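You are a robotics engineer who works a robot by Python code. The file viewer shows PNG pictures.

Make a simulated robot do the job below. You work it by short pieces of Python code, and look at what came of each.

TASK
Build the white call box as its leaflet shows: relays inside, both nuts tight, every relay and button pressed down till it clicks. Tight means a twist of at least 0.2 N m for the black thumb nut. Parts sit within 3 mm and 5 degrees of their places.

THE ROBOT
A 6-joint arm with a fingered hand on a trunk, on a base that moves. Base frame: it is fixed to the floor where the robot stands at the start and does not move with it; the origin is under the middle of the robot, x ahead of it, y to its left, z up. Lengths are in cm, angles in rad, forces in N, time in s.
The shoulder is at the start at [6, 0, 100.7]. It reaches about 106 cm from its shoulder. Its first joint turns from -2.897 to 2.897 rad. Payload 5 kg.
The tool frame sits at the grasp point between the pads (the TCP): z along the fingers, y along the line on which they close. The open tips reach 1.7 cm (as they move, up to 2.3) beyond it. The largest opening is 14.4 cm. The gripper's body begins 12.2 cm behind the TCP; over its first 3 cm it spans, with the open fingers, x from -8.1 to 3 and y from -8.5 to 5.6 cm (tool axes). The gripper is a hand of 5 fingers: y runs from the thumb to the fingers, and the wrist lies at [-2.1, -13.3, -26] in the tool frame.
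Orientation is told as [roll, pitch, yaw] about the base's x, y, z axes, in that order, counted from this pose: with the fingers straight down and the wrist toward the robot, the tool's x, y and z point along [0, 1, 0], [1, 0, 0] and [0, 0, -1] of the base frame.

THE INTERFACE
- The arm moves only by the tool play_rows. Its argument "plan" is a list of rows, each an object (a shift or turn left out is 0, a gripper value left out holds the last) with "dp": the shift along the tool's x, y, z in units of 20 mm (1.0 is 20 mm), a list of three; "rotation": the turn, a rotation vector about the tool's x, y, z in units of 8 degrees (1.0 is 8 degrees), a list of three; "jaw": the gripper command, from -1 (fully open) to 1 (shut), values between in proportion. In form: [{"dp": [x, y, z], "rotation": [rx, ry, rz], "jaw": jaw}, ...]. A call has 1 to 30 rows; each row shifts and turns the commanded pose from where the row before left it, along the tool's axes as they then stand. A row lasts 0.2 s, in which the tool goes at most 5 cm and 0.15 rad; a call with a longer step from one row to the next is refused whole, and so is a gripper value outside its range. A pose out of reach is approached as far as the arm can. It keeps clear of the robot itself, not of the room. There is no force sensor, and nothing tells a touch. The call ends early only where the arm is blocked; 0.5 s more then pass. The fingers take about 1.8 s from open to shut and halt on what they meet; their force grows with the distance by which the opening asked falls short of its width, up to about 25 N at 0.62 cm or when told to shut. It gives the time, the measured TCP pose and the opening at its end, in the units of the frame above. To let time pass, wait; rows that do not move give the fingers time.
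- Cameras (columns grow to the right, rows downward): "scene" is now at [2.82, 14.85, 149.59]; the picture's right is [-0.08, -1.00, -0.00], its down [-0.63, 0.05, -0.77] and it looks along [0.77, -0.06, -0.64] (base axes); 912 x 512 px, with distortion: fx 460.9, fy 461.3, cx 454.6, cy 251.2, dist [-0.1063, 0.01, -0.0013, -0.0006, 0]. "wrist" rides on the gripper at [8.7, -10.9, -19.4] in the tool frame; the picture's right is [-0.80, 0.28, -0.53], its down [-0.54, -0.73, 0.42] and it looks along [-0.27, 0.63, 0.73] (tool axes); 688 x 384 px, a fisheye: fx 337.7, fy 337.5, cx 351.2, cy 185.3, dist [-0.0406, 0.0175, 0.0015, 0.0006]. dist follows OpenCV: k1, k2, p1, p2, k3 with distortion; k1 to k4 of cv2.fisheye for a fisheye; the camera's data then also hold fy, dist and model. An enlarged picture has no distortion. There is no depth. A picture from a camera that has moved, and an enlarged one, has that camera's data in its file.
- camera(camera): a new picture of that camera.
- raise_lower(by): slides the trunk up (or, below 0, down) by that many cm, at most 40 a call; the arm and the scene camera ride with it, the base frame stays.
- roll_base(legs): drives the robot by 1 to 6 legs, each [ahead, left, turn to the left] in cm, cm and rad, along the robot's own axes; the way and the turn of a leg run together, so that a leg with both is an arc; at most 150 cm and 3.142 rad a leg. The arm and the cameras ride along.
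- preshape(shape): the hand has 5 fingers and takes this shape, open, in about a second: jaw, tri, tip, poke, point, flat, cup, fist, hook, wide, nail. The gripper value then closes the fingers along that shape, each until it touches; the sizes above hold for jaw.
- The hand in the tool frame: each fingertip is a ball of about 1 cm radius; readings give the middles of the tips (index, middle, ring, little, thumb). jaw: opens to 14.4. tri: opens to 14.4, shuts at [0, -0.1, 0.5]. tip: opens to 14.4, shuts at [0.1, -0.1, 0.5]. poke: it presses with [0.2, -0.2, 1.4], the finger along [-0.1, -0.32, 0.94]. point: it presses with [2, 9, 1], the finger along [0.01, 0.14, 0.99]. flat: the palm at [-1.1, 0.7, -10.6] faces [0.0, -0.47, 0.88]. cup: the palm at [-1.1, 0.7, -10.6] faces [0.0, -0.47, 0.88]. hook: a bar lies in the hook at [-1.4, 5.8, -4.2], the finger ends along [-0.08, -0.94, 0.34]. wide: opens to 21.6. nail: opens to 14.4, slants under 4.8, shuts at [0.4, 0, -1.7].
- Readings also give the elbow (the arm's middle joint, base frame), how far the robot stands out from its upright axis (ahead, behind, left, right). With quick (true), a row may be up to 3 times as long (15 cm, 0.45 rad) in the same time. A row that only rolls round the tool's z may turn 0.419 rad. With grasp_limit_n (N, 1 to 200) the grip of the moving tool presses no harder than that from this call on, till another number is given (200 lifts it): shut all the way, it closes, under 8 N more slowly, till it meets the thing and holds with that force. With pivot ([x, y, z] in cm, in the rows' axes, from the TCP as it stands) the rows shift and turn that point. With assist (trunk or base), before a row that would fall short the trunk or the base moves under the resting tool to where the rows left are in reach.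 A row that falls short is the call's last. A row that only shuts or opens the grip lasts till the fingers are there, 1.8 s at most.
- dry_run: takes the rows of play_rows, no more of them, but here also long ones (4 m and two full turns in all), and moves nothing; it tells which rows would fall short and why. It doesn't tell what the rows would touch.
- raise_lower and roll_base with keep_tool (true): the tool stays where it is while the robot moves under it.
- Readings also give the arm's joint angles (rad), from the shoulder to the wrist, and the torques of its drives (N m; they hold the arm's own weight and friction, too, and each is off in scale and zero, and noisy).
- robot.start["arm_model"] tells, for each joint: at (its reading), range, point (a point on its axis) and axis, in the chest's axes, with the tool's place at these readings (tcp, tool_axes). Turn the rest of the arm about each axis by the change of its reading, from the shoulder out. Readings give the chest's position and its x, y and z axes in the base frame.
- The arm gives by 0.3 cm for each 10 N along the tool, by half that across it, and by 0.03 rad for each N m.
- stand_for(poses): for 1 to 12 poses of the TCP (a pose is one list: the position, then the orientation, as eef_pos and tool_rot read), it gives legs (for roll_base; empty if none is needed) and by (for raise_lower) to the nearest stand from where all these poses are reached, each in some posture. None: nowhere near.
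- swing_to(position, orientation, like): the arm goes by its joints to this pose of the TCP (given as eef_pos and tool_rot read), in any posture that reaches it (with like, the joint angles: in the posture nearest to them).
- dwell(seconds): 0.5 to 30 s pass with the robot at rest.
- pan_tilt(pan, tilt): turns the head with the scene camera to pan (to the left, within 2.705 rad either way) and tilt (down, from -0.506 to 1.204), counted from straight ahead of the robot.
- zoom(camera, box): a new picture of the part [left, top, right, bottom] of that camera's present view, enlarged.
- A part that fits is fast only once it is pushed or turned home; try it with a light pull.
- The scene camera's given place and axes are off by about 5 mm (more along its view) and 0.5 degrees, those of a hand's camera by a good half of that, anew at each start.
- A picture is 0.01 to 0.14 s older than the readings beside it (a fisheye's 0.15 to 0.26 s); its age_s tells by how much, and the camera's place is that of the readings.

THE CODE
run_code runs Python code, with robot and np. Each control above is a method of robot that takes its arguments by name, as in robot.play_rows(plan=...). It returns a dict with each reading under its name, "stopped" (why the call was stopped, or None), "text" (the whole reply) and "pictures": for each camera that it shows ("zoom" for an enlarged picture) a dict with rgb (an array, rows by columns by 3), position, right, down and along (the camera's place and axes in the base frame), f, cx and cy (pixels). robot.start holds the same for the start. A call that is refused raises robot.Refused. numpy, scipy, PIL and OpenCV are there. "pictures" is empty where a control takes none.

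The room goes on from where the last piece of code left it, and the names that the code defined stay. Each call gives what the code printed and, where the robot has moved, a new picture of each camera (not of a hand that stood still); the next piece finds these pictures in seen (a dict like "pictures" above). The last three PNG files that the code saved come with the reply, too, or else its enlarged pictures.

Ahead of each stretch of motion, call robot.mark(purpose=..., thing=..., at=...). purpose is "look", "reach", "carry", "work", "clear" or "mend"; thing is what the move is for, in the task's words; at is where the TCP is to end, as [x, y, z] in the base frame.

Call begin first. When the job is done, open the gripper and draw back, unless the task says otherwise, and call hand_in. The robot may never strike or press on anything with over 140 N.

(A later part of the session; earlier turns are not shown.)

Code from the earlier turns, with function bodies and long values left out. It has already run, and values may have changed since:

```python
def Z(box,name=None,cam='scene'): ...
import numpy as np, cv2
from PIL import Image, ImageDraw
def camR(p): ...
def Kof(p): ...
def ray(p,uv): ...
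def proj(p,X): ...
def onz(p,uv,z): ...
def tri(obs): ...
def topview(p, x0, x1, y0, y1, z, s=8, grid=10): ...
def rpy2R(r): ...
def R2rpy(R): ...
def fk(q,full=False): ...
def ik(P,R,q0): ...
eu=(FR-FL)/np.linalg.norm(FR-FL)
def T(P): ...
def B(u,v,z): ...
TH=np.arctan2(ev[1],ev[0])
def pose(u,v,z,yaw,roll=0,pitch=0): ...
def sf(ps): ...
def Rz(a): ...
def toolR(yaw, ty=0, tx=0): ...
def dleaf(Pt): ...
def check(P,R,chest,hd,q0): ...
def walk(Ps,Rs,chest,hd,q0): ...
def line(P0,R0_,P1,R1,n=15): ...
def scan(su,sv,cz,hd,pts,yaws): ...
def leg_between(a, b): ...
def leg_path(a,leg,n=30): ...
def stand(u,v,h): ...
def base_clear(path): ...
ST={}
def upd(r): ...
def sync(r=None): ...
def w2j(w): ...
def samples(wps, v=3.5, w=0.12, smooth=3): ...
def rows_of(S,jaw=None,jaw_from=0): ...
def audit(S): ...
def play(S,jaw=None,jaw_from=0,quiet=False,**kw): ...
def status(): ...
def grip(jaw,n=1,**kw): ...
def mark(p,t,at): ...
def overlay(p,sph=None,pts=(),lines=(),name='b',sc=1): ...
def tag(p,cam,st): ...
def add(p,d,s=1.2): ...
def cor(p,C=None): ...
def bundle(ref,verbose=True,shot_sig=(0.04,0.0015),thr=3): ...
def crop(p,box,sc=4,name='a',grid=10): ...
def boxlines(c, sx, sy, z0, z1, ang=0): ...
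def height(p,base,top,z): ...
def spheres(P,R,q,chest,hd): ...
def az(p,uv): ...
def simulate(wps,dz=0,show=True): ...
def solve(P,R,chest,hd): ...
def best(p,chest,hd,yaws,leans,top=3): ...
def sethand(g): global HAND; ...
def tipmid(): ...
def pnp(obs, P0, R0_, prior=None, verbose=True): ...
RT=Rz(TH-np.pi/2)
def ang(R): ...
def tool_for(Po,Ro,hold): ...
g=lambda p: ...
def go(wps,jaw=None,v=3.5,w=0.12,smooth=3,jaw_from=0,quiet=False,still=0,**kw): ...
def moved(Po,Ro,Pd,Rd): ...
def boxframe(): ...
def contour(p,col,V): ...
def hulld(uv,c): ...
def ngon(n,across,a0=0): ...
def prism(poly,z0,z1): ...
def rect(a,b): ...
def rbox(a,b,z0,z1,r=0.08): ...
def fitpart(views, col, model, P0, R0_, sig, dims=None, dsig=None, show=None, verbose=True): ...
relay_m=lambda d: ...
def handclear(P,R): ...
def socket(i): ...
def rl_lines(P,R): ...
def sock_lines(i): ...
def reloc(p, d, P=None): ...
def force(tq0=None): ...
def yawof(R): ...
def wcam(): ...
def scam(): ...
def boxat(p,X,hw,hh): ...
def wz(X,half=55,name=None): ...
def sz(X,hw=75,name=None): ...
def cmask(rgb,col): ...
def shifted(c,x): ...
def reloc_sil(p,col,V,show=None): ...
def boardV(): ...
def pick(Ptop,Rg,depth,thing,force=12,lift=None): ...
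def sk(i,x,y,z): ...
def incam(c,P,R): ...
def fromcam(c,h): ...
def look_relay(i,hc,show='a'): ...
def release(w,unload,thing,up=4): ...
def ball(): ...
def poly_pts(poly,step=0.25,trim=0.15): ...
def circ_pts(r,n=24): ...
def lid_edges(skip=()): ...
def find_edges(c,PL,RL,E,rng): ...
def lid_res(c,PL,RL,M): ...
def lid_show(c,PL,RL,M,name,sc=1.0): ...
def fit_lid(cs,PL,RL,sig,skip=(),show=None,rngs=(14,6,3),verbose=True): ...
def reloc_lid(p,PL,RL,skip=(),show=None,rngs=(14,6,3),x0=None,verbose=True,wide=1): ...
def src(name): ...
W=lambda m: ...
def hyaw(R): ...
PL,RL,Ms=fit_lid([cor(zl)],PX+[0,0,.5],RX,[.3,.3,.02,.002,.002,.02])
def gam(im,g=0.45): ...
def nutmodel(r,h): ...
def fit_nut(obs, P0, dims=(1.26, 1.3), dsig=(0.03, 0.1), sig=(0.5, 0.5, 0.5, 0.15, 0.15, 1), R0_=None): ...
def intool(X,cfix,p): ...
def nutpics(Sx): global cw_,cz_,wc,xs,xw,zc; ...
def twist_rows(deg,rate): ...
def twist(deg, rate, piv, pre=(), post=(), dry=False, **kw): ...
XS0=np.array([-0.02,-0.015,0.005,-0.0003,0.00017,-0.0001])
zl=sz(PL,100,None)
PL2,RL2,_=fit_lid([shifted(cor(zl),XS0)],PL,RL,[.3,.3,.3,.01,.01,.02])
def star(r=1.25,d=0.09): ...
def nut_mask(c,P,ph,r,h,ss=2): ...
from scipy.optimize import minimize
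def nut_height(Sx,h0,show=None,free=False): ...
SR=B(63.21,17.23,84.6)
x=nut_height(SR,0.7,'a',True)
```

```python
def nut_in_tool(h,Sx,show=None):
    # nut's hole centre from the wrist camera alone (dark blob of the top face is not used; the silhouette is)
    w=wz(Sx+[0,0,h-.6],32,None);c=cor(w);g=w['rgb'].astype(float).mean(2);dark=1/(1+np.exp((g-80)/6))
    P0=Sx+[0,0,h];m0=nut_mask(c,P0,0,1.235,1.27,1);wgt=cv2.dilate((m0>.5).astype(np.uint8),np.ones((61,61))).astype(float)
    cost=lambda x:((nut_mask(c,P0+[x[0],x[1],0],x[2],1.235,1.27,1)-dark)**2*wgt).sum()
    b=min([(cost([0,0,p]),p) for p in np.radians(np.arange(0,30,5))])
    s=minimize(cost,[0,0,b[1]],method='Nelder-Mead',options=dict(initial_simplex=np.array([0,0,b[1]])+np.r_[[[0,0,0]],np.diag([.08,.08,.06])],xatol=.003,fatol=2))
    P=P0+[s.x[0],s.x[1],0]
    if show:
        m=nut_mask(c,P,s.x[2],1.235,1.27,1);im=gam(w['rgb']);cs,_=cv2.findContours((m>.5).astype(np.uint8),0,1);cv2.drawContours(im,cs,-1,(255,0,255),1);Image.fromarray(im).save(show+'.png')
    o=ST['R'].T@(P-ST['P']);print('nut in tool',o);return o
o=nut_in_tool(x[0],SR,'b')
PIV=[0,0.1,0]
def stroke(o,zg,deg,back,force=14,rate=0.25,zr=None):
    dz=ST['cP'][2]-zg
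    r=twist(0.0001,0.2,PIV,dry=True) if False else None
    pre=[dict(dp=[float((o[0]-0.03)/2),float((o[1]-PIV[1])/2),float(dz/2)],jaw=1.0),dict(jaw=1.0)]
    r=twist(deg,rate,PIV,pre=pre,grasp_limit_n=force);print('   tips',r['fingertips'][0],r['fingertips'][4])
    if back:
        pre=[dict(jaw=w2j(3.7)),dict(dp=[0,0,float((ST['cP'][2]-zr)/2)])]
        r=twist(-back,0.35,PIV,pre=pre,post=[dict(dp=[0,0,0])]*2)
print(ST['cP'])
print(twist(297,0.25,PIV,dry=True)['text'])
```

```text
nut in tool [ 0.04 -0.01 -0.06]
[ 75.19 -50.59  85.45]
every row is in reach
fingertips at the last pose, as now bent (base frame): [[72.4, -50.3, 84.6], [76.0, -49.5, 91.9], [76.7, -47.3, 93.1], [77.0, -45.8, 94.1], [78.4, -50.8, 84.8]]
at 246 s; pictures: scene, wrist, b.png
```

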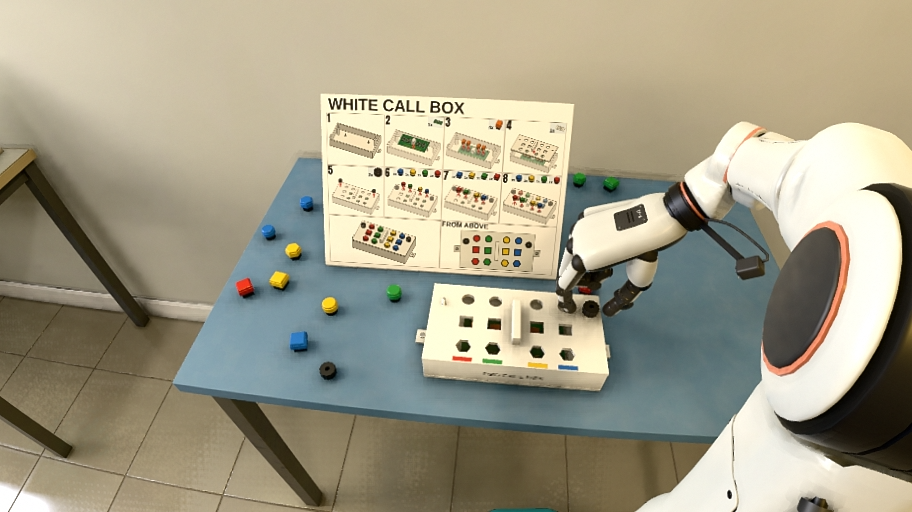

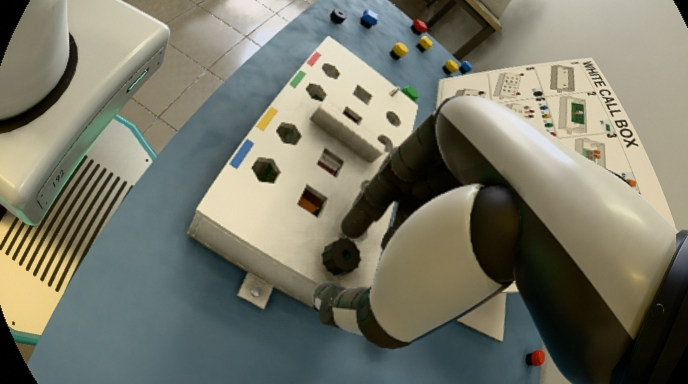

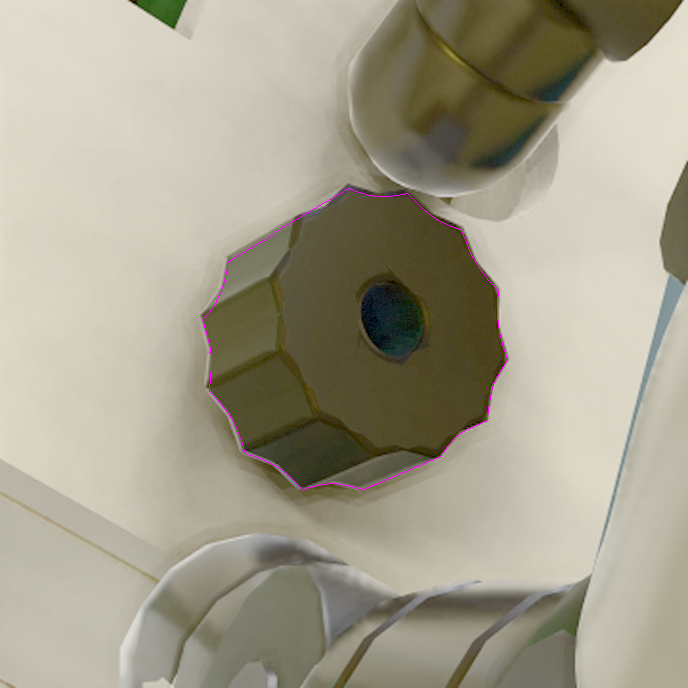

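```python
def stroke(zg,deg,back,zr=None,force=14,rate=0.25,dxy=(0,0)):
    pre=[dict(dp=[dxy[0]/2,dxy[1]/2,float((ST['cP'][2]-zg)/2)]),dict(jaw=1.0)]
    if abs(ST['cP'][2]-zg)<0.02 and max(map(abs,dxy))<0.02: pre=pre[1:]
    r=twist(deg,rate,PIV,pre=pre,grasp_limit_n=force);print('   tips',r['fingertips'][0],r['fingertips'][4])
    if back: wind(back,zr)
def wind(back,zr):
    pre=[dict(jaw=w2j(3.7))]+([dict(dp=[0,0,float((ST['cP'][2]-zr)/2)])] if abs(ST['cP'][2]-zr)>0.02 else [])
    r=twist(-back,0.35,PIV,pre=pre,post=[dict(dp=[0,0,0])])
mark('work','black thumb nut',ST['P'])
stroke(85.68,295,300,85.68)
x=nut_height(SR,0.6,'a',True)
zl=sz(PL,100,None);PL2,RL2,_=fit_lid([shifted(cor(zl),XS0)],PL,RL,[.3,.3,.3,.01,.01,.02])
```

```text
t 249.5 T [63.35 17.33 85.42] err [ 0.07 -0.23 -0.26] rot [   14.    38. -2834.] gap 1.49 q [ 0.16 -0.51  0.    2.51 -0.2   0.56 -0.03] tq [-3.08, -6.84, -0.23, -15.26, 1.25, -1.14, 0.32]
yaw -7.4
   tips [0.09, 1.83, 0.61] [-0.16, -2.03, 0.32]
t 253.1 T [63.2  17.39 85.46] err [ 0.13  0.02 -0.22] rot [ -1.  -7. 370.] gap 3.77 q [ 0.35  0.16  0.    1.87 -0.12  1.9  -3.01] tq [0.41, -17.93, -0.21, -11.49, 1.47, 2.17, -0.07]
yaw 116.2
nut top over stud tip 0.671 phase 10.2 du 0.040 cost 3640
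lid [52.01 14.1  83.2 ] [0.01 0.09 0.29] [(332, 397, 0.17)]
at 253 s; pictures: scene, wrist, a.png
```

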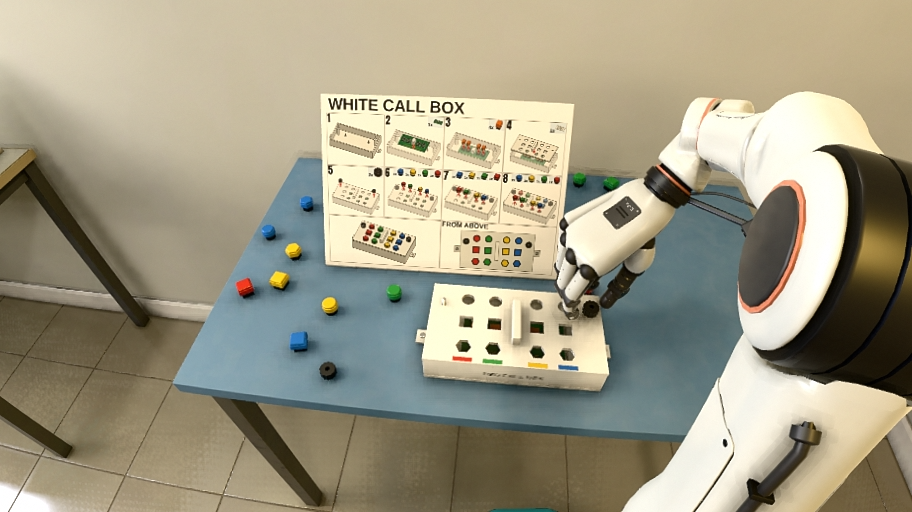

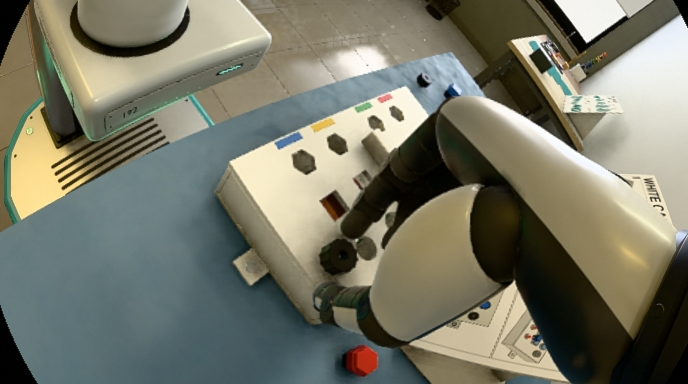

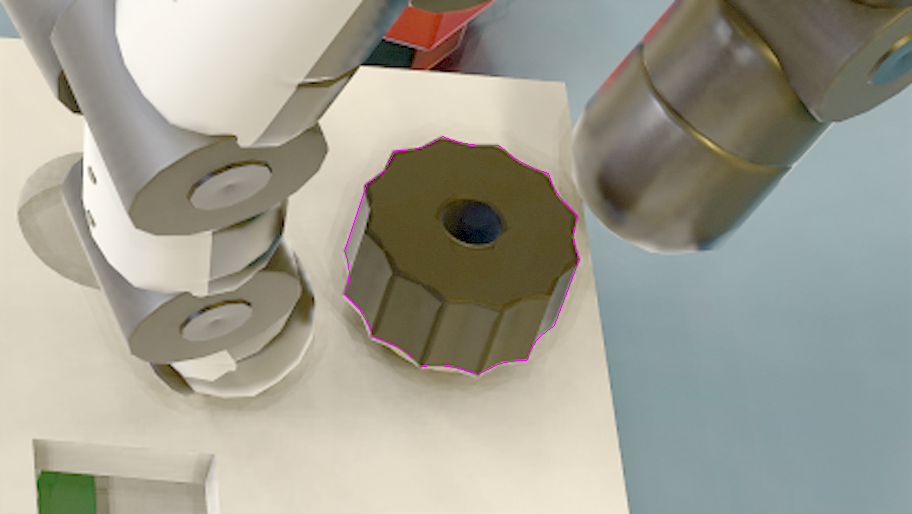

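```python
print(ST['r']['text'])
sync()
print(twist(320,0.25,PIV,dry=True)['text'])
Pq=ST['P']
for dz in (0,-4,-7):
    ch=ST['chest']+[0,0,dz];qq=solve(Pq,toolR(np.radians(90)),ch,ST['hd']);out=[]
    for yaw in range(90,-211,-10):
        c=check(Pq,toolR(np.radians(yaw)),ch,ST['hd'],qq);out.append((c['m'],abs(c['q']-qq).max(),abs(c['q'][5])));qq=c['q']
    out=np.array(out);print(dz,'min margin',out[:,0].min(),'max dq/10deg',out[:,1].max(),'min q5',out[:,2].min(),'ends',out[0,0],out[-1,0])
```

```text
t: 253.1
eef_pos: [75.32, -50.57, 85.46]
tool_rot: [-0.012, -0.006, 2.403]
finger_gap: 3.77
shape: tip
fingertips: [[0.04, 2.96, 0.6], [-1.28, -0.48, -6.74], [-3.53, -1.03, -7.85], [-5.06, -1.09, -8.81], [-0.06, -2.99, 0.4]]
joint angles: [0.351, 0.164, 0.0, 1.871, -0.124, 1.897, -3.014]
joint torques: [0.41, -17.93, -0.21, -11.49, 1.47, 2.17, -0.07]
elbow: [48.3, -62.95, 126.15]
out of reach, approached as far as the arm can: row 8 (row 8: joint 6 at its end (1 is at the shoulder); short by 0.1 cm and 0.105 rad)
joints allow a turn about the tool's z of: [1.745, 0.0]
trunk travel left (down, up): [-33.0, 26.0]
robot x, y, heading: [33.35, -67.43, 0.468]
stands out: [57.9, 31.9, 31.9, 31.9]
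chest position: [33.45, -66.92, 92.09]
chest axes: [[0.8901, 0.4557, -0.0008], [-0.4557, 0.8901, -0.0001], [0.0006, 0.0005, 1.0]]
head pan, tilt: [0.002, 0.799]
every row is in reach
fingertips at the last pose, as now bent (base frame): [[72.5, -50.4, 84.8], [75.9, -49.3, 92.1], [76.5, -47.1, 93.4], [76.7, -45.5, 94.3], [78.4, -50.6, 85.0]]
0 min margin 0.07 max dq/10deg 0.5010208002754718 min q5 0.5756367323217332 ends 0.39 0.23
-4 min margin 0.14 max dq/10deg 0.43540531817342426 min q5 0.7092376184856969 ends 0.4 0.3
-7 min margin 0.2 max dq/10deg 0.4007407028428536 min q5 0.8039187658302442 ends 0.41 0.36
at 253 s; pictures: scene, wrist
```

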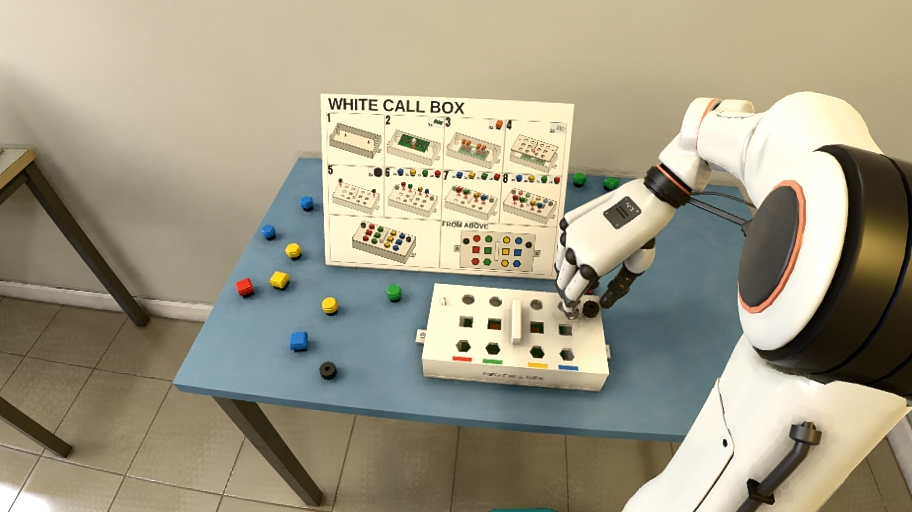

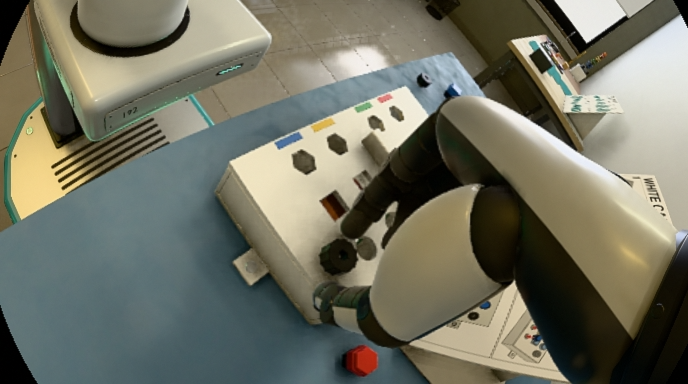

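```python
mark('mend','black thumb nut',ST['P'])
r=robot.raise_lower(by=-6,keep_tool=True);sync(r);status();print(r['stopped'],r['chest position'])
zl=sz(PL,100,None);PL2,RL2,_=fit_lid([shifted(cor(zl),XS0)],PL,RL,[.3,.3,.3,.01,.01,.02])
x=nut_height(SR,0.65,'a',True);o=nut_in_tool(x[0],SR,'b')
```

```text
t 254.4 T [63.09 17.55 85.45] err [0. 0. 0.] rot [0. 0. 0.] gap 3.77 q [ 0.35  0.13  0.    1.83 -0.17  1.98 -3.01] tq [-0.18, -18.15, -0.18, -11.42, 1.5, 2.1, -0.02]
None [33.52, -66.92, 88.83]
lid [52.03 14.08 83.21] [0.02 0.09 0.29] [(335, 392, 0.15)]
nut top over stud tip 0.663 phase 10.3 du 0.058 cost 4485
nut in tool [ 0.43 -0.17  0.18]
at 254 s; pictures: scene, wrist, a.png, b.png
```

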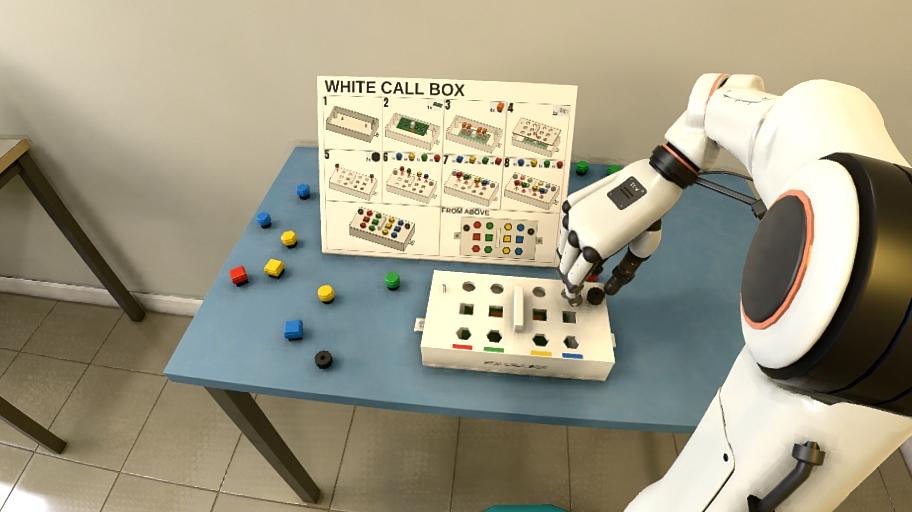

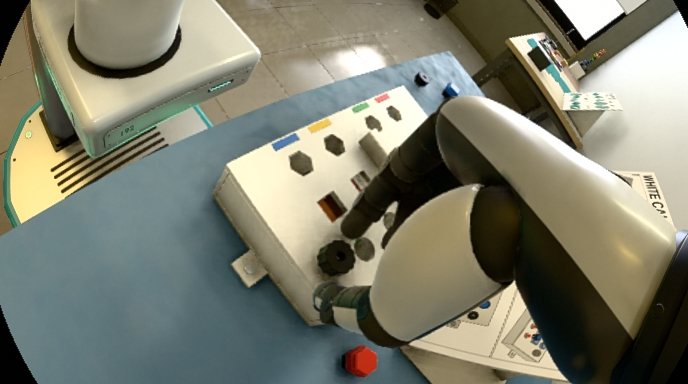

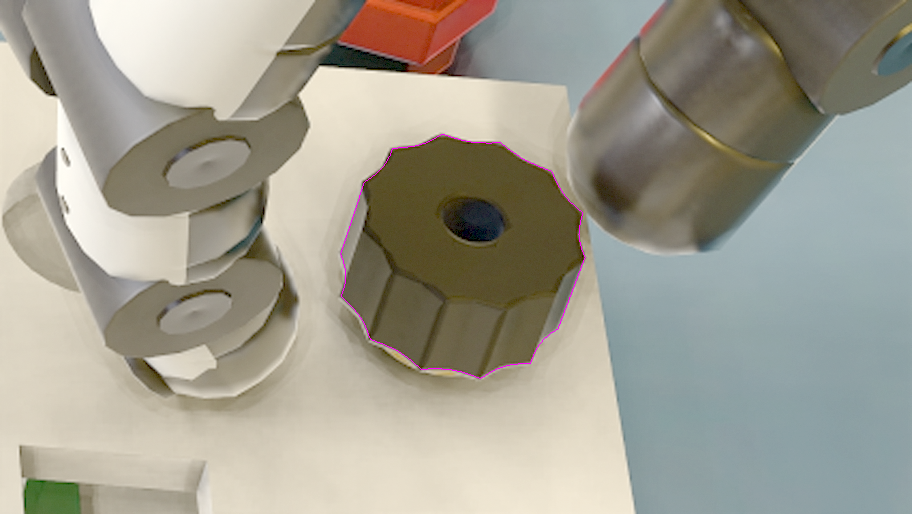

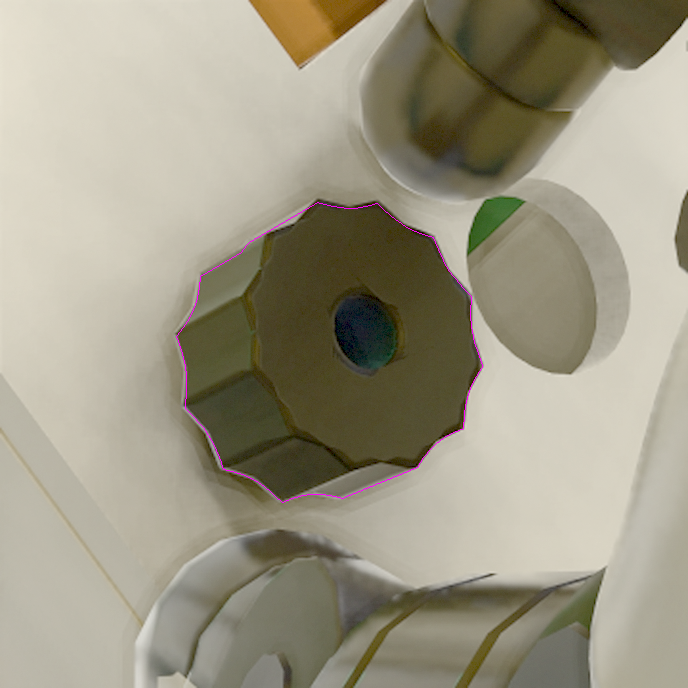

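```python
PL,RL=PL2,RL2
SR=B(63.26,17.23,84.6)
def nut_off(Sx,h):
    wl=wz(PL+0.4*(Sx-PL)*[1,1,0],150,None);xw=reloc_lid(wl,PL,RL,verbose=False);c=shifted(cor(wl),xw)
    o=intool(Sx+[0,0,h],c,wl);print('nut in tool (lid reloc)',o);return o
o=nut_off(SR,x[0]);print(T(ST['P']),T(ST['cP']))
```

```text
nut in tool (lid reloc) [ 0.44 -0.15  0.24]
[63.09 17.55 85.45] [63.09 17.55 85.45]
at 254 s; pictures: 515_zoom.png
```

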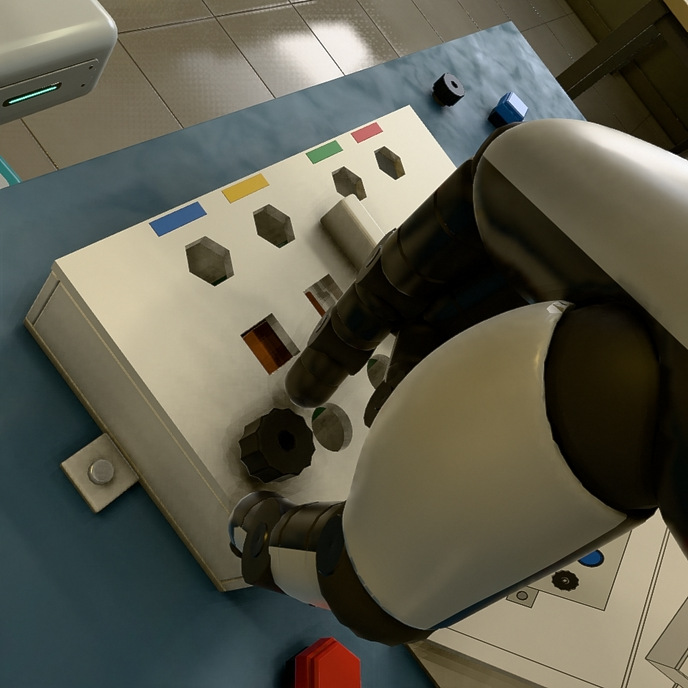

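```python
def is_short(r):
    return [l for l in r['text'].split('\n') if ':' in l and l.split(':')[0] not in r and not l.startswith('fingertips')]
def twist_ok(deg,rate,**kw):
    y0=hyaw(ST['cR']);r=twist(deg,rate,PIV,**kw);e=(hyaw(ST['R'])-(y0-deg)+180)%360-180
    if abs(e)>8 or r['stopped']:
        print('SHORT by',e,is_short(r));sync();return False
    return True
def stroke(deg,back,dp=(0,0,0),rz=0,up=0.0,force=14,rate=0.2):
    pre=[dict(jaw=1.0)]
    if max(map(abs,dp))>0.02 or rz: pre=[dict(dp=[float(v)/2 for v in dp],rotation=[0,0,rz/8.])]+pre
    y=hyaw(ST['cR'])
    r=robot.play_rows(plan=pre,pivot=PIV,grasp_limit_n=force);upd(r)
    if len(pre)>1:
        P,R=ST['cP'],ST['cR'];c=P+R@np.array(PIV)+R@np.array(dp,float);R=R@Rz(np.radians(rz));ST['cP'],ST['cR']=c-R@np.array(PIV),R
    print('grip',r['finger_gap'],r['fingertips'][0],r['fingertips'][4],is_short(r))
    if not twist_ok(deg,rate): return False
    print('   tips',ST['r']['fingertips'][0],ST['r']['fingertips'][4])
    if back: return wind(back,up)
def wind(back,up=0.0):
    pre=[dict(jaw=w2j(3.7))]+([dict(dp=[0,0,-up/2])] if up>0.02 else [])
    return twist_ok(-back,0.3,pre=pre,post=[dict(dp=[0,0,0])]*2)
mark('work','black thumb nut',ST['P'])
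ok=stroke(308,300,dp=(0.41,-0.23,0.10),rz=8,up=0.08)
x=nut_height(SR,0.58,'a',True);o=nut_off(SR,x[0])
```

```text
grip 1.94 [0.15, 1.98, 0.63] [0.03, -2.04, 0.4] []
t 259.0 T [63.52 17.14 85.26] err [-0.14 -0.16 -0.09] rot [   14.    19. -2490.] gap 2.02 q [ 0.36 -0.47  0.    2.4   0.32  0.81 -1.09] tq [0.85, -8.62, -0.2, -14.81, 0.61, -0.72, -0.12]
yaw 17.0
SHORT by -142.66358500605133 []
nut top over stud tip 0.641 phase 9.0 du 0.009 cost 12204
nut in tool (lid reloc) [ 0.12  0.11 -0.  ]
at 259 s; pictures: scene, wrist, a.png
```

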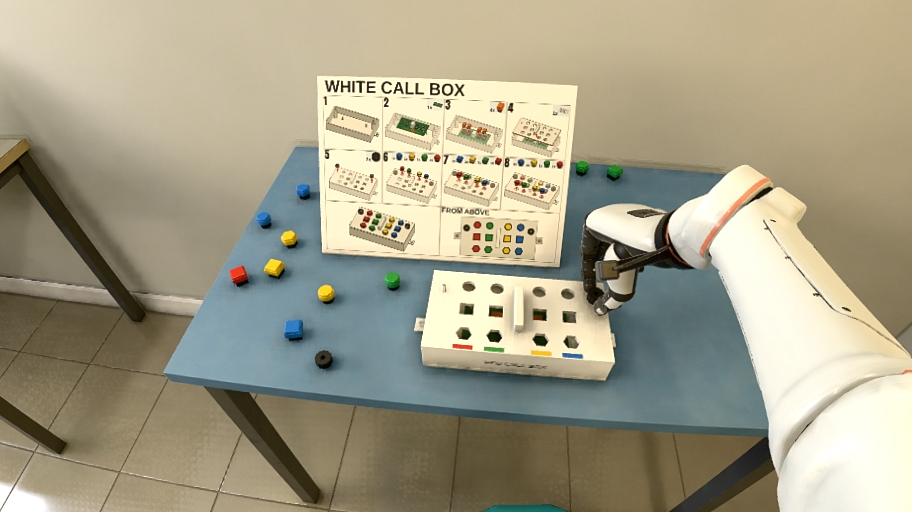

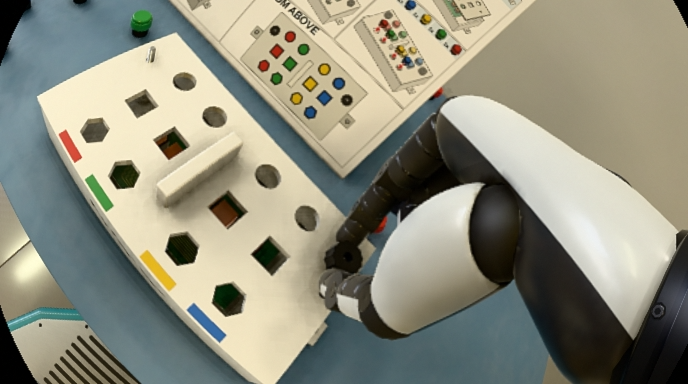

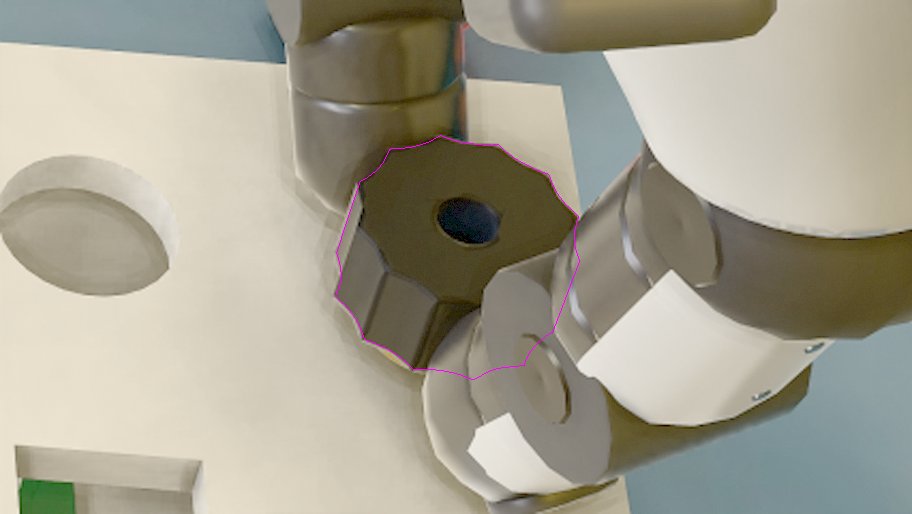

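```python
print(ST['r']['text']);print({k:v for k,v in ST['r'].items() if k not in('text','pictures')})
```

```text
t: 259.0
eef_pos: [75.21, -50.96, 85.26]
tool_rot: [0.004, -0.009, 0.672]
finger_gap: 2.02
shape: tip
fingertips: [[0.15, 1.98, 0.63], [-1.19, -0.45, -8.26], [-3.48, -0.63, -9.24], [-5.19, -0.87, -9.99], [0.04, -2.03, 0.37]]
joint angles: [0.358, -0.466, 0.0, 2.405, 0.318, 0.81, -1.089]
joint torques: [0.85, -8.62, -0.2, -14.81, 0.61, -0.72, -0.12]
elbow: [26.82, -65.62, 122.26]
out of reach, approached as far as the arm can: row 9 (row 9: the arm would meet the robot's body; short by 0.0 cm and 0.105 rad)
joints allow a turn about the tool's z of: [0.0, -1.571]
trunk travel left (down, up): [-29.8, 29.2]
robot x, y, heading: [33.35, -67.43, 0.468]
stands out: [50.8, 31.9, 31.9, 31.9]
chest position: [33.49, -66.92, 88.83]
chest axes: [[0.8901, 0.4557, -0.0004], [-0.4557, 0.8901, -0.0004], [0.0002, 0.0006, 1.0]]
head pan, tilt: [0.002, 0.799]
{'stopped': None, 't': 259.0, 'eef_pos': [75.21, -50.96, 85.26], 'tool_rot': [0.004, -0.009, 0.672], 'finger_gap': 2.02, 'shape': 'tip', 'fingertips': [[0.15, 1.98, 0.63], [-1.19, -0.45, -8.26], [-3.48, -0.63, -9.24], [-5.19, -0.87, -9.99], [0.04, -2.03, 0.37]], 'joint angles': [0.358, -0.466, 0.0, 2.405, 0.318, 0.81, -1.089], 'joint torques': [0.85, -8.62, -0.2, -14.81, 0.61, -0.72, -0.12], 'elbow': [26.82, -65.62, 122.26], 'out of reach, approached as far as the arm can': "row 9 (row 9: the arm would meet the robot's body; short by 0.0 cm and 0.105 rad)", "joints allow a turn about the tool's z of": [0.0, -1.571], 'trunk travel left (down, up)': [-29.8, 29.2], 'robot x, y, heading': [33.35, -67.43, 0.468], 'stands out': [50.8, 31.9, 31.9, 31.9], 'chest position': [33.49, -66.92, 88.83], 'chest axes': [[0.8901, 0.4557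, -0.0004], [-0.4557, 0.8901, -0.0004], [0.0002, 0.0006, 1.0]], 'head pan, tilt': [0.002, 0.799]}
at 259 s; pictures: none, as the robot has not moved
```

```python
def is_short(r): return [(k,v) for k,v in r.items() if k.startswith('out of reach')]
mark('mend','black thumb nut',ST['P'])
r=robot.play_rows(plan=[dict(jaw=w2j(4.2)),dict(dp=[0,0,-0.2])]);upd(r)
r=robot.roll_base(legs=[[-7,0,0]],keep_tool=True);sync(r);status();print(r['stopped'],r['robot x, y, heading'],r['chest position'],is_short(r))
zl=sz(PL,100,'a');PL2,RL2,_=fit_lid([shifted(cor(zl),XS0)],PL,RL,[.5,.5,.3,.01,.01,.02],rngs=(20,8,3))
```

```text
t 262.8 T [63.31 16.96 85.27] err [0. 0. 0.] rot [0. 0. 0.] gap 4.27 q [ 0.28 -0.26  0.    2.24  0.32  0.72 -1.  ] tq [-0.18, -12.6, -0.31, -14.74, 1.03, -1.09, -0.02]
None [27.26, -70.0, 0.47] [27.13, -70.12, 88.97] []
lid [52.02 14.11 83.21] [0.02 0.09 0.29] [(367, 408, 0.18)]
at 263 s; pictures: scene, wrist, a.png
```

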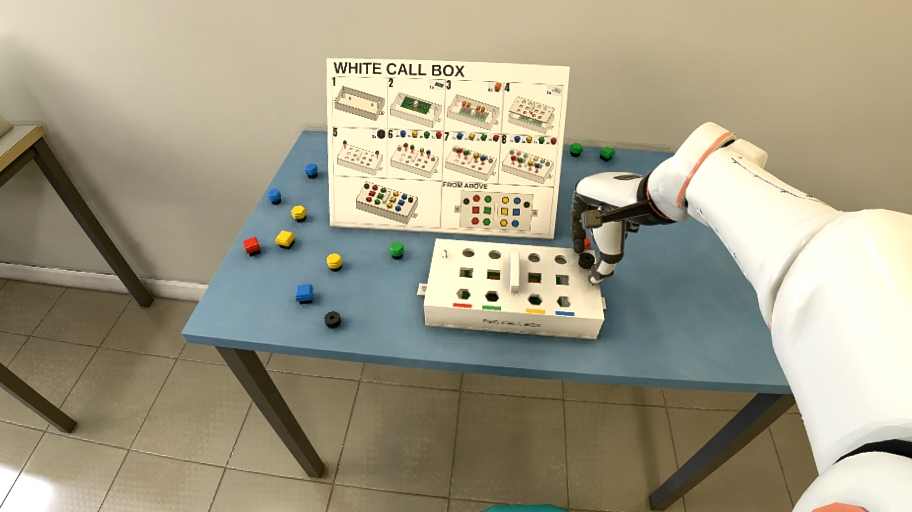

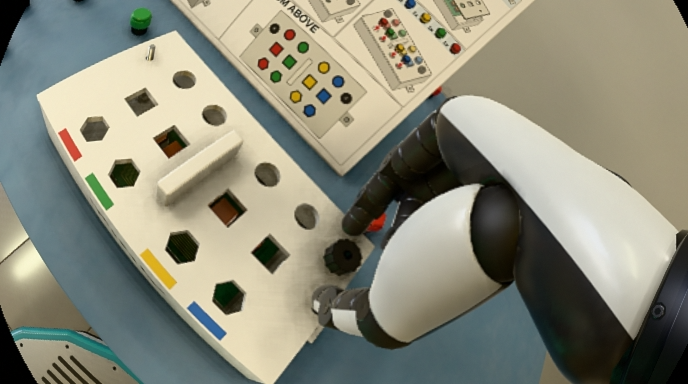

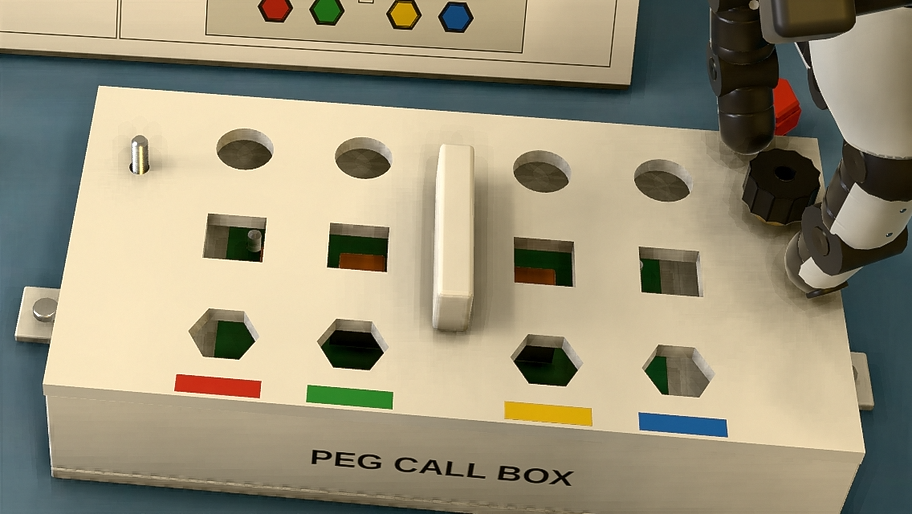

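```python
x=nut_height(SR,0.64,'a',False);o=nut_off(SR,x[0]);print(hyaw(ST['R']),RT.T@ST['R'][:,2])
Pq=ST['P'];ch=ST['chest'];qq=solve(Pq,toolR(np.radians(90)),ch,ST['hd'])
for yaw in range(120,-221,-20):
    c=check(Pq,toolR(np.radians(yaw)),ch,ST['hd'],qq);qq=c['q'];print(yaw,c['m'],qq)
```

```text
nut top over stud tip 0.654 phase 10.0 du -0.000 cost 6075
nut in tool (lid reloc) [-0.01  0.26  0.05]
17.01653065163198 [-0.    0.01 -1.  ]
120 -0.04 [ 0.29  0.33  0.    1.58 -0.23  2.07 -3.05]
100 0.3 [ 0.35  0.23  0.    1.71  0.    1.83 -2.7 ]
80 0.63 [ 0.39  0.12  0.    1.85  0.2   1.58 -2.37]
60 0.57 [ 0.4  -0.01  0.    2.    0.35  1.31 -2.03]
40 0.44 [ 0.37 -0.13  0.    2.13  0.43  1.03 -1.63]
20 0.34 [ 0.29 -0.24  0.    2.23  0.34  0.76 -1.09]
0 0.28 [ 0.17 -0.3   0.    2.28 -0.07  0.6  -0.29]
-20 0.29 [ 0.02 -0.3   0.    2.28 -0.63  0.71  0.54]
-40 0.34 [-0.1  -0.23  0.    2.22 -0.94  0.98  1.02]
-60 0.45 [-0.18 -0.12  0.    2.12 -1.07  1.28  1.29]
-80 0.58 [-0.2   0.    0.    1.99 -1.13  1.56  1.46]
-100 0.73 [-0.19  0.13  0.    1.84 -1.14  1.82  1.59]
-120 0.8 [-0.15  0.24  0.    1.7  -1.15  2.06  1.7 ]
-140 0.59 [-0.09  0.34  0.    1.57 -1.13  2.27  1.82]
-160 0.44 [-0.02  0.4   0.    1.47 -1.08  2.43  1.97]
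-180 0.37 [ 0.06  0.44  0.    1.42 -0.96  2.49  2.2 ]
-200 0.43 [ 0.14  0.44  0.    1.43 -0.74  2.43  2.51]
-220 0.13 [ 0.22  0.4   0.    1.48 -0.48  2.28  2.88]
at 263 s; pictures: a.png
```

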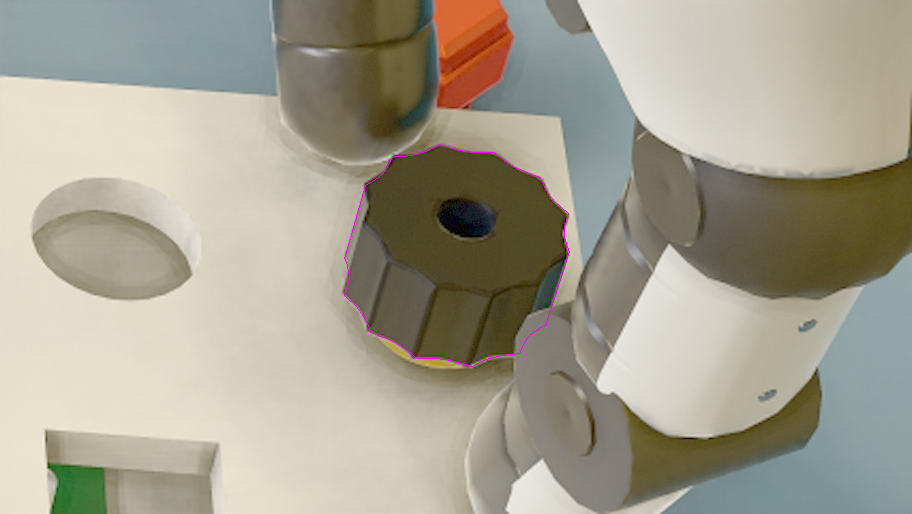

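```python
mark('work','black thumb nut',ST['P'])
ok=stroke(225,312,dp=(-0.04,0.17,-0.05),up=0.1)
if ok: x=nut_height(SR,0.58,'a',False);o=nut_off(SR,x[0])
```

```text
grip 1.83 [0.15, 1.94, 0.53] [-0.06, -1.99, 0.35] []
t 269.4 T [63.21 17.39 85.28] err [ 0.03  0.12 -0.04] rot [-8.  4.  4.] gap 1.64 q [ 0.17  0.43  0.    1.43 -0.66  2.4   2.65] tq [0.66, -24.47, -0.18, -12.21, 0.92, 1.35, -0.19]
yaw 152.2
   tips [0.15, 1.94, 0.53] [0.17, -1.9, 0.37]
t 276.1 T [63.36 17.42 85.4 ] err [ 0.16  0.07 -0.02] rot [ 3. -2. -0.] gap 3.76 q [ 0.34  0.26  0.    1.67 -0.04  1.89 -2.78] tq [0.22, -20.51, -0.27, -12.26, 1.82, 2.19, -0.01]
yaw 104.0
nut top over stud tip 0.600 phase 19.8 du -0.006 cost 2940
nut in tool (lid reloc) [0.09 0.18 0.1 ]
at 276 s; pictures: scene, wrist, a.png
```

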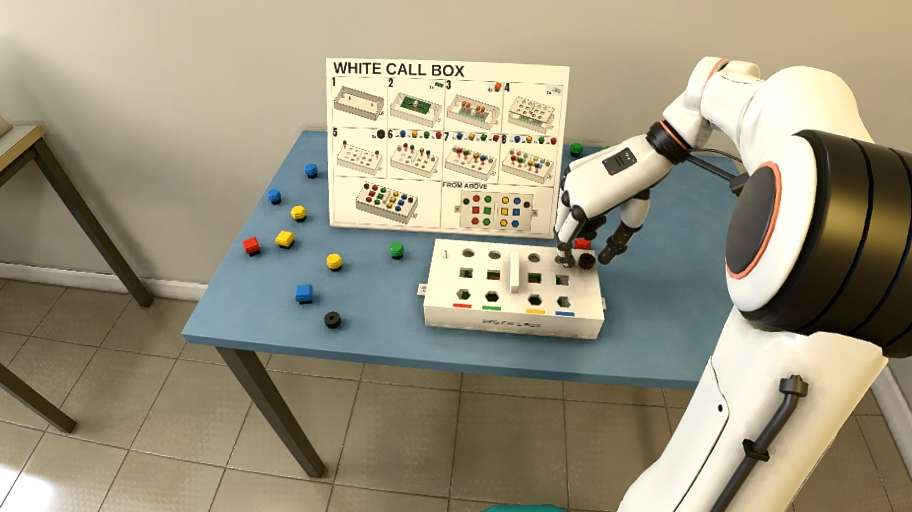

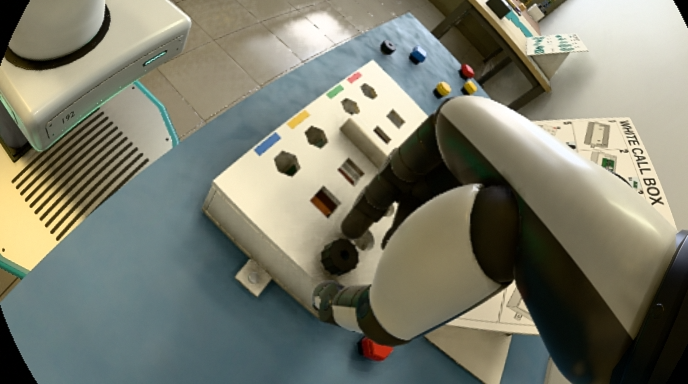

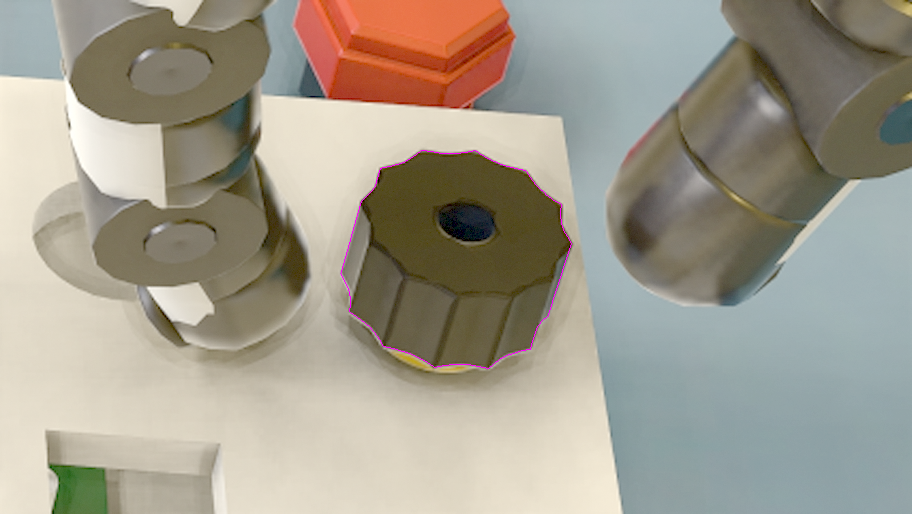

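```python
def auto_stroke(Sx,deg,back,zt=0.1,force=14):
    global x,o
    dp=np.array([o[0]-0.03,o[1]-0.1,o[2]-zt]);dp[abs(dp)<0.1]=0
    ok=stroke(deg,back,dp=tuple(dp),force=force)
    if ok and back: x=nut_height(Sx,x[0]-deg/3600,'a',False);o=nut_off(Sx,x[0])
    return ok
for k in range(2):
    if not auto_stroke(SR,312,312,zt=o[2]): break
```

```text
grip 1.89 [0.13, 2.01, 0.55] [0.0, -2.01, 0.45] []
t 284.1 T [63.27 17.37 85.26] err [ 0.04  0.07 -0.16] rot [-3.  4.  2.] gap 1.74 q [ 0.17  0.43  0.    1.43 -0.65  2.4   2.65] tq [1.7, -24.56, -0.33, -11.47, 0.17, 1.42, -0.01]
yaw 152.1
   tips [-0.01, 2.08, 0.58] [0.06, -1.87, 0.32]
t 290.3 T [63.41 17.32 85.3 ] err [ 0.09 -0.01 -0.12] rot [ 0. -5. -0.] gap 3.74 q [ 0.34  0.26  0.    1.67 -0.04  1.88 -2.77] tq [-0.22, -20.59, -0.23, -12.35, 1.82, 2.17, -0.03]
yaw 104.0
nut top over stud tip 0.514 phase 12.2 du -0.009 cost 3039
nut in tool (lid reloc) [0.15 0.31 0.21]
grip 1.99 [0.14, 1.83, 0.6] [0.02, -2.16, 0.39] []
t 299.1 T [63.18 17.25 85.53] err [0.12 0.   0.11] rot [-2. -2. -0.] gap 1.8 q [ 0.17  0.42  0.    1.44 -0.64  2.38  2.66] tq [0.03, -24.92, -0.25, -12.65, 1.06, 2.41, -0.03]
yaw 152.0
   tips [0.14, 1.83, 0.6] [0.21, -2.13, 0.44]
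t 305.3 T [63.27 17.18 85.51] err [ 0.12 -0.04  0.09] rot [ 2. -2.  8.] gap 3.87 q [ 0.34  0.25  0.    1.68 -0.04  1.89 -2.78] tq [-0.02, -21.49, -0.22, -12.27, 1.88, 2.13, -0.05]
yaw 104.4
nut top over stud tip 0.424 phase 8.8 du -0.009 cost 2932
nut in tool (lid reloc) [ 0.   -0.03  0.41]
at 305 s; pictures: scene, wrist, a.png
```

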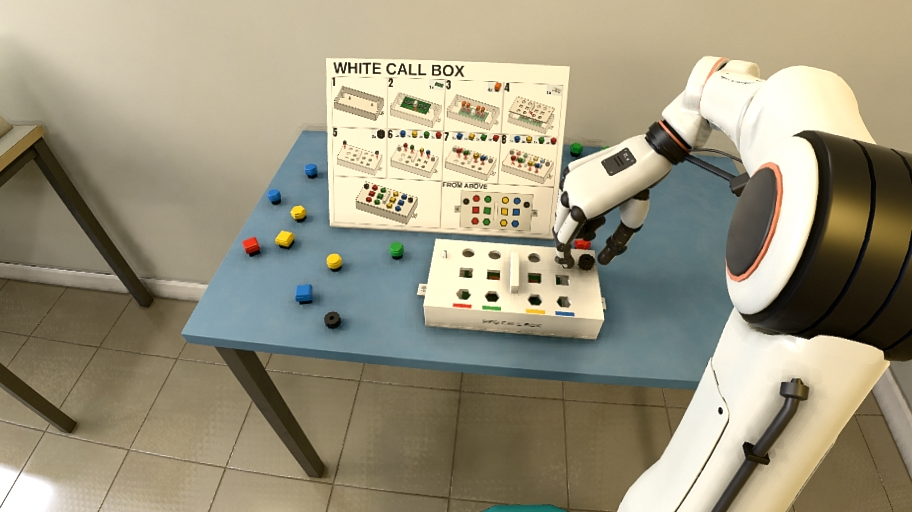

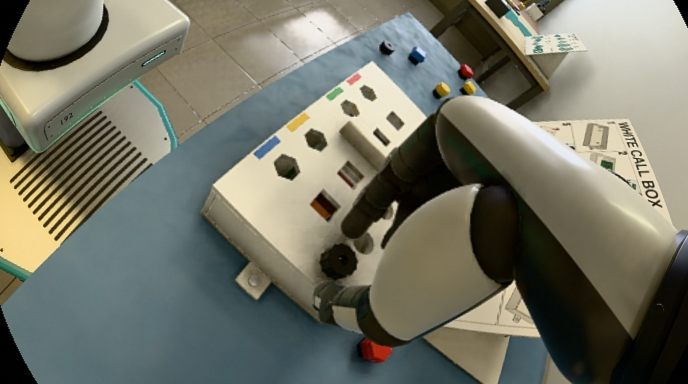

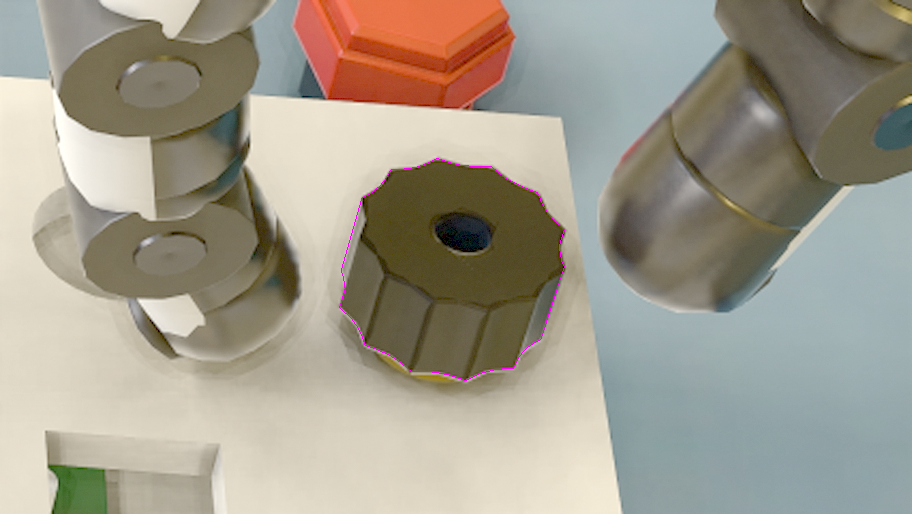

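```python
def tool_torque(tq0=None):
    # estimate of the twist about the vertical from the joint torques is rough; give the raw last three
    return ST['r']['joint torques'][4:]
ok=auto_stroke(SR,312,0,zt=0.05)
wq=wz(SR+[0,0,0],34,None);Image.fromarray(gam(wq['rgb'])).save('b.png')
if ok:
    wind(312,0.12);x=nut_height(SR,0.34,'a',False);o=nut_off(SR,x[0])
```

```text
grip 1.87 [0.11, 2.01, 0.59] [0.01, -2.02, 0.45] []
t 313.6 T [62.78 17.31 85.16] err [-0.05  0.5   0.1 ] rot [-1. 11.  9.] gap 1.69 q [ 0.17  0.43  0.    1.44 -0.64  2.39  2.65] tq [5.08, -24.11, -0.18, -11.07, -1.82, 0.39, 0.41]
yaw 152.5
   tips [0.2, 1.69, 0.54] [-0.68, -1.4, 0.15]
at 314 s; pictures: scene, wrist, b.png
```

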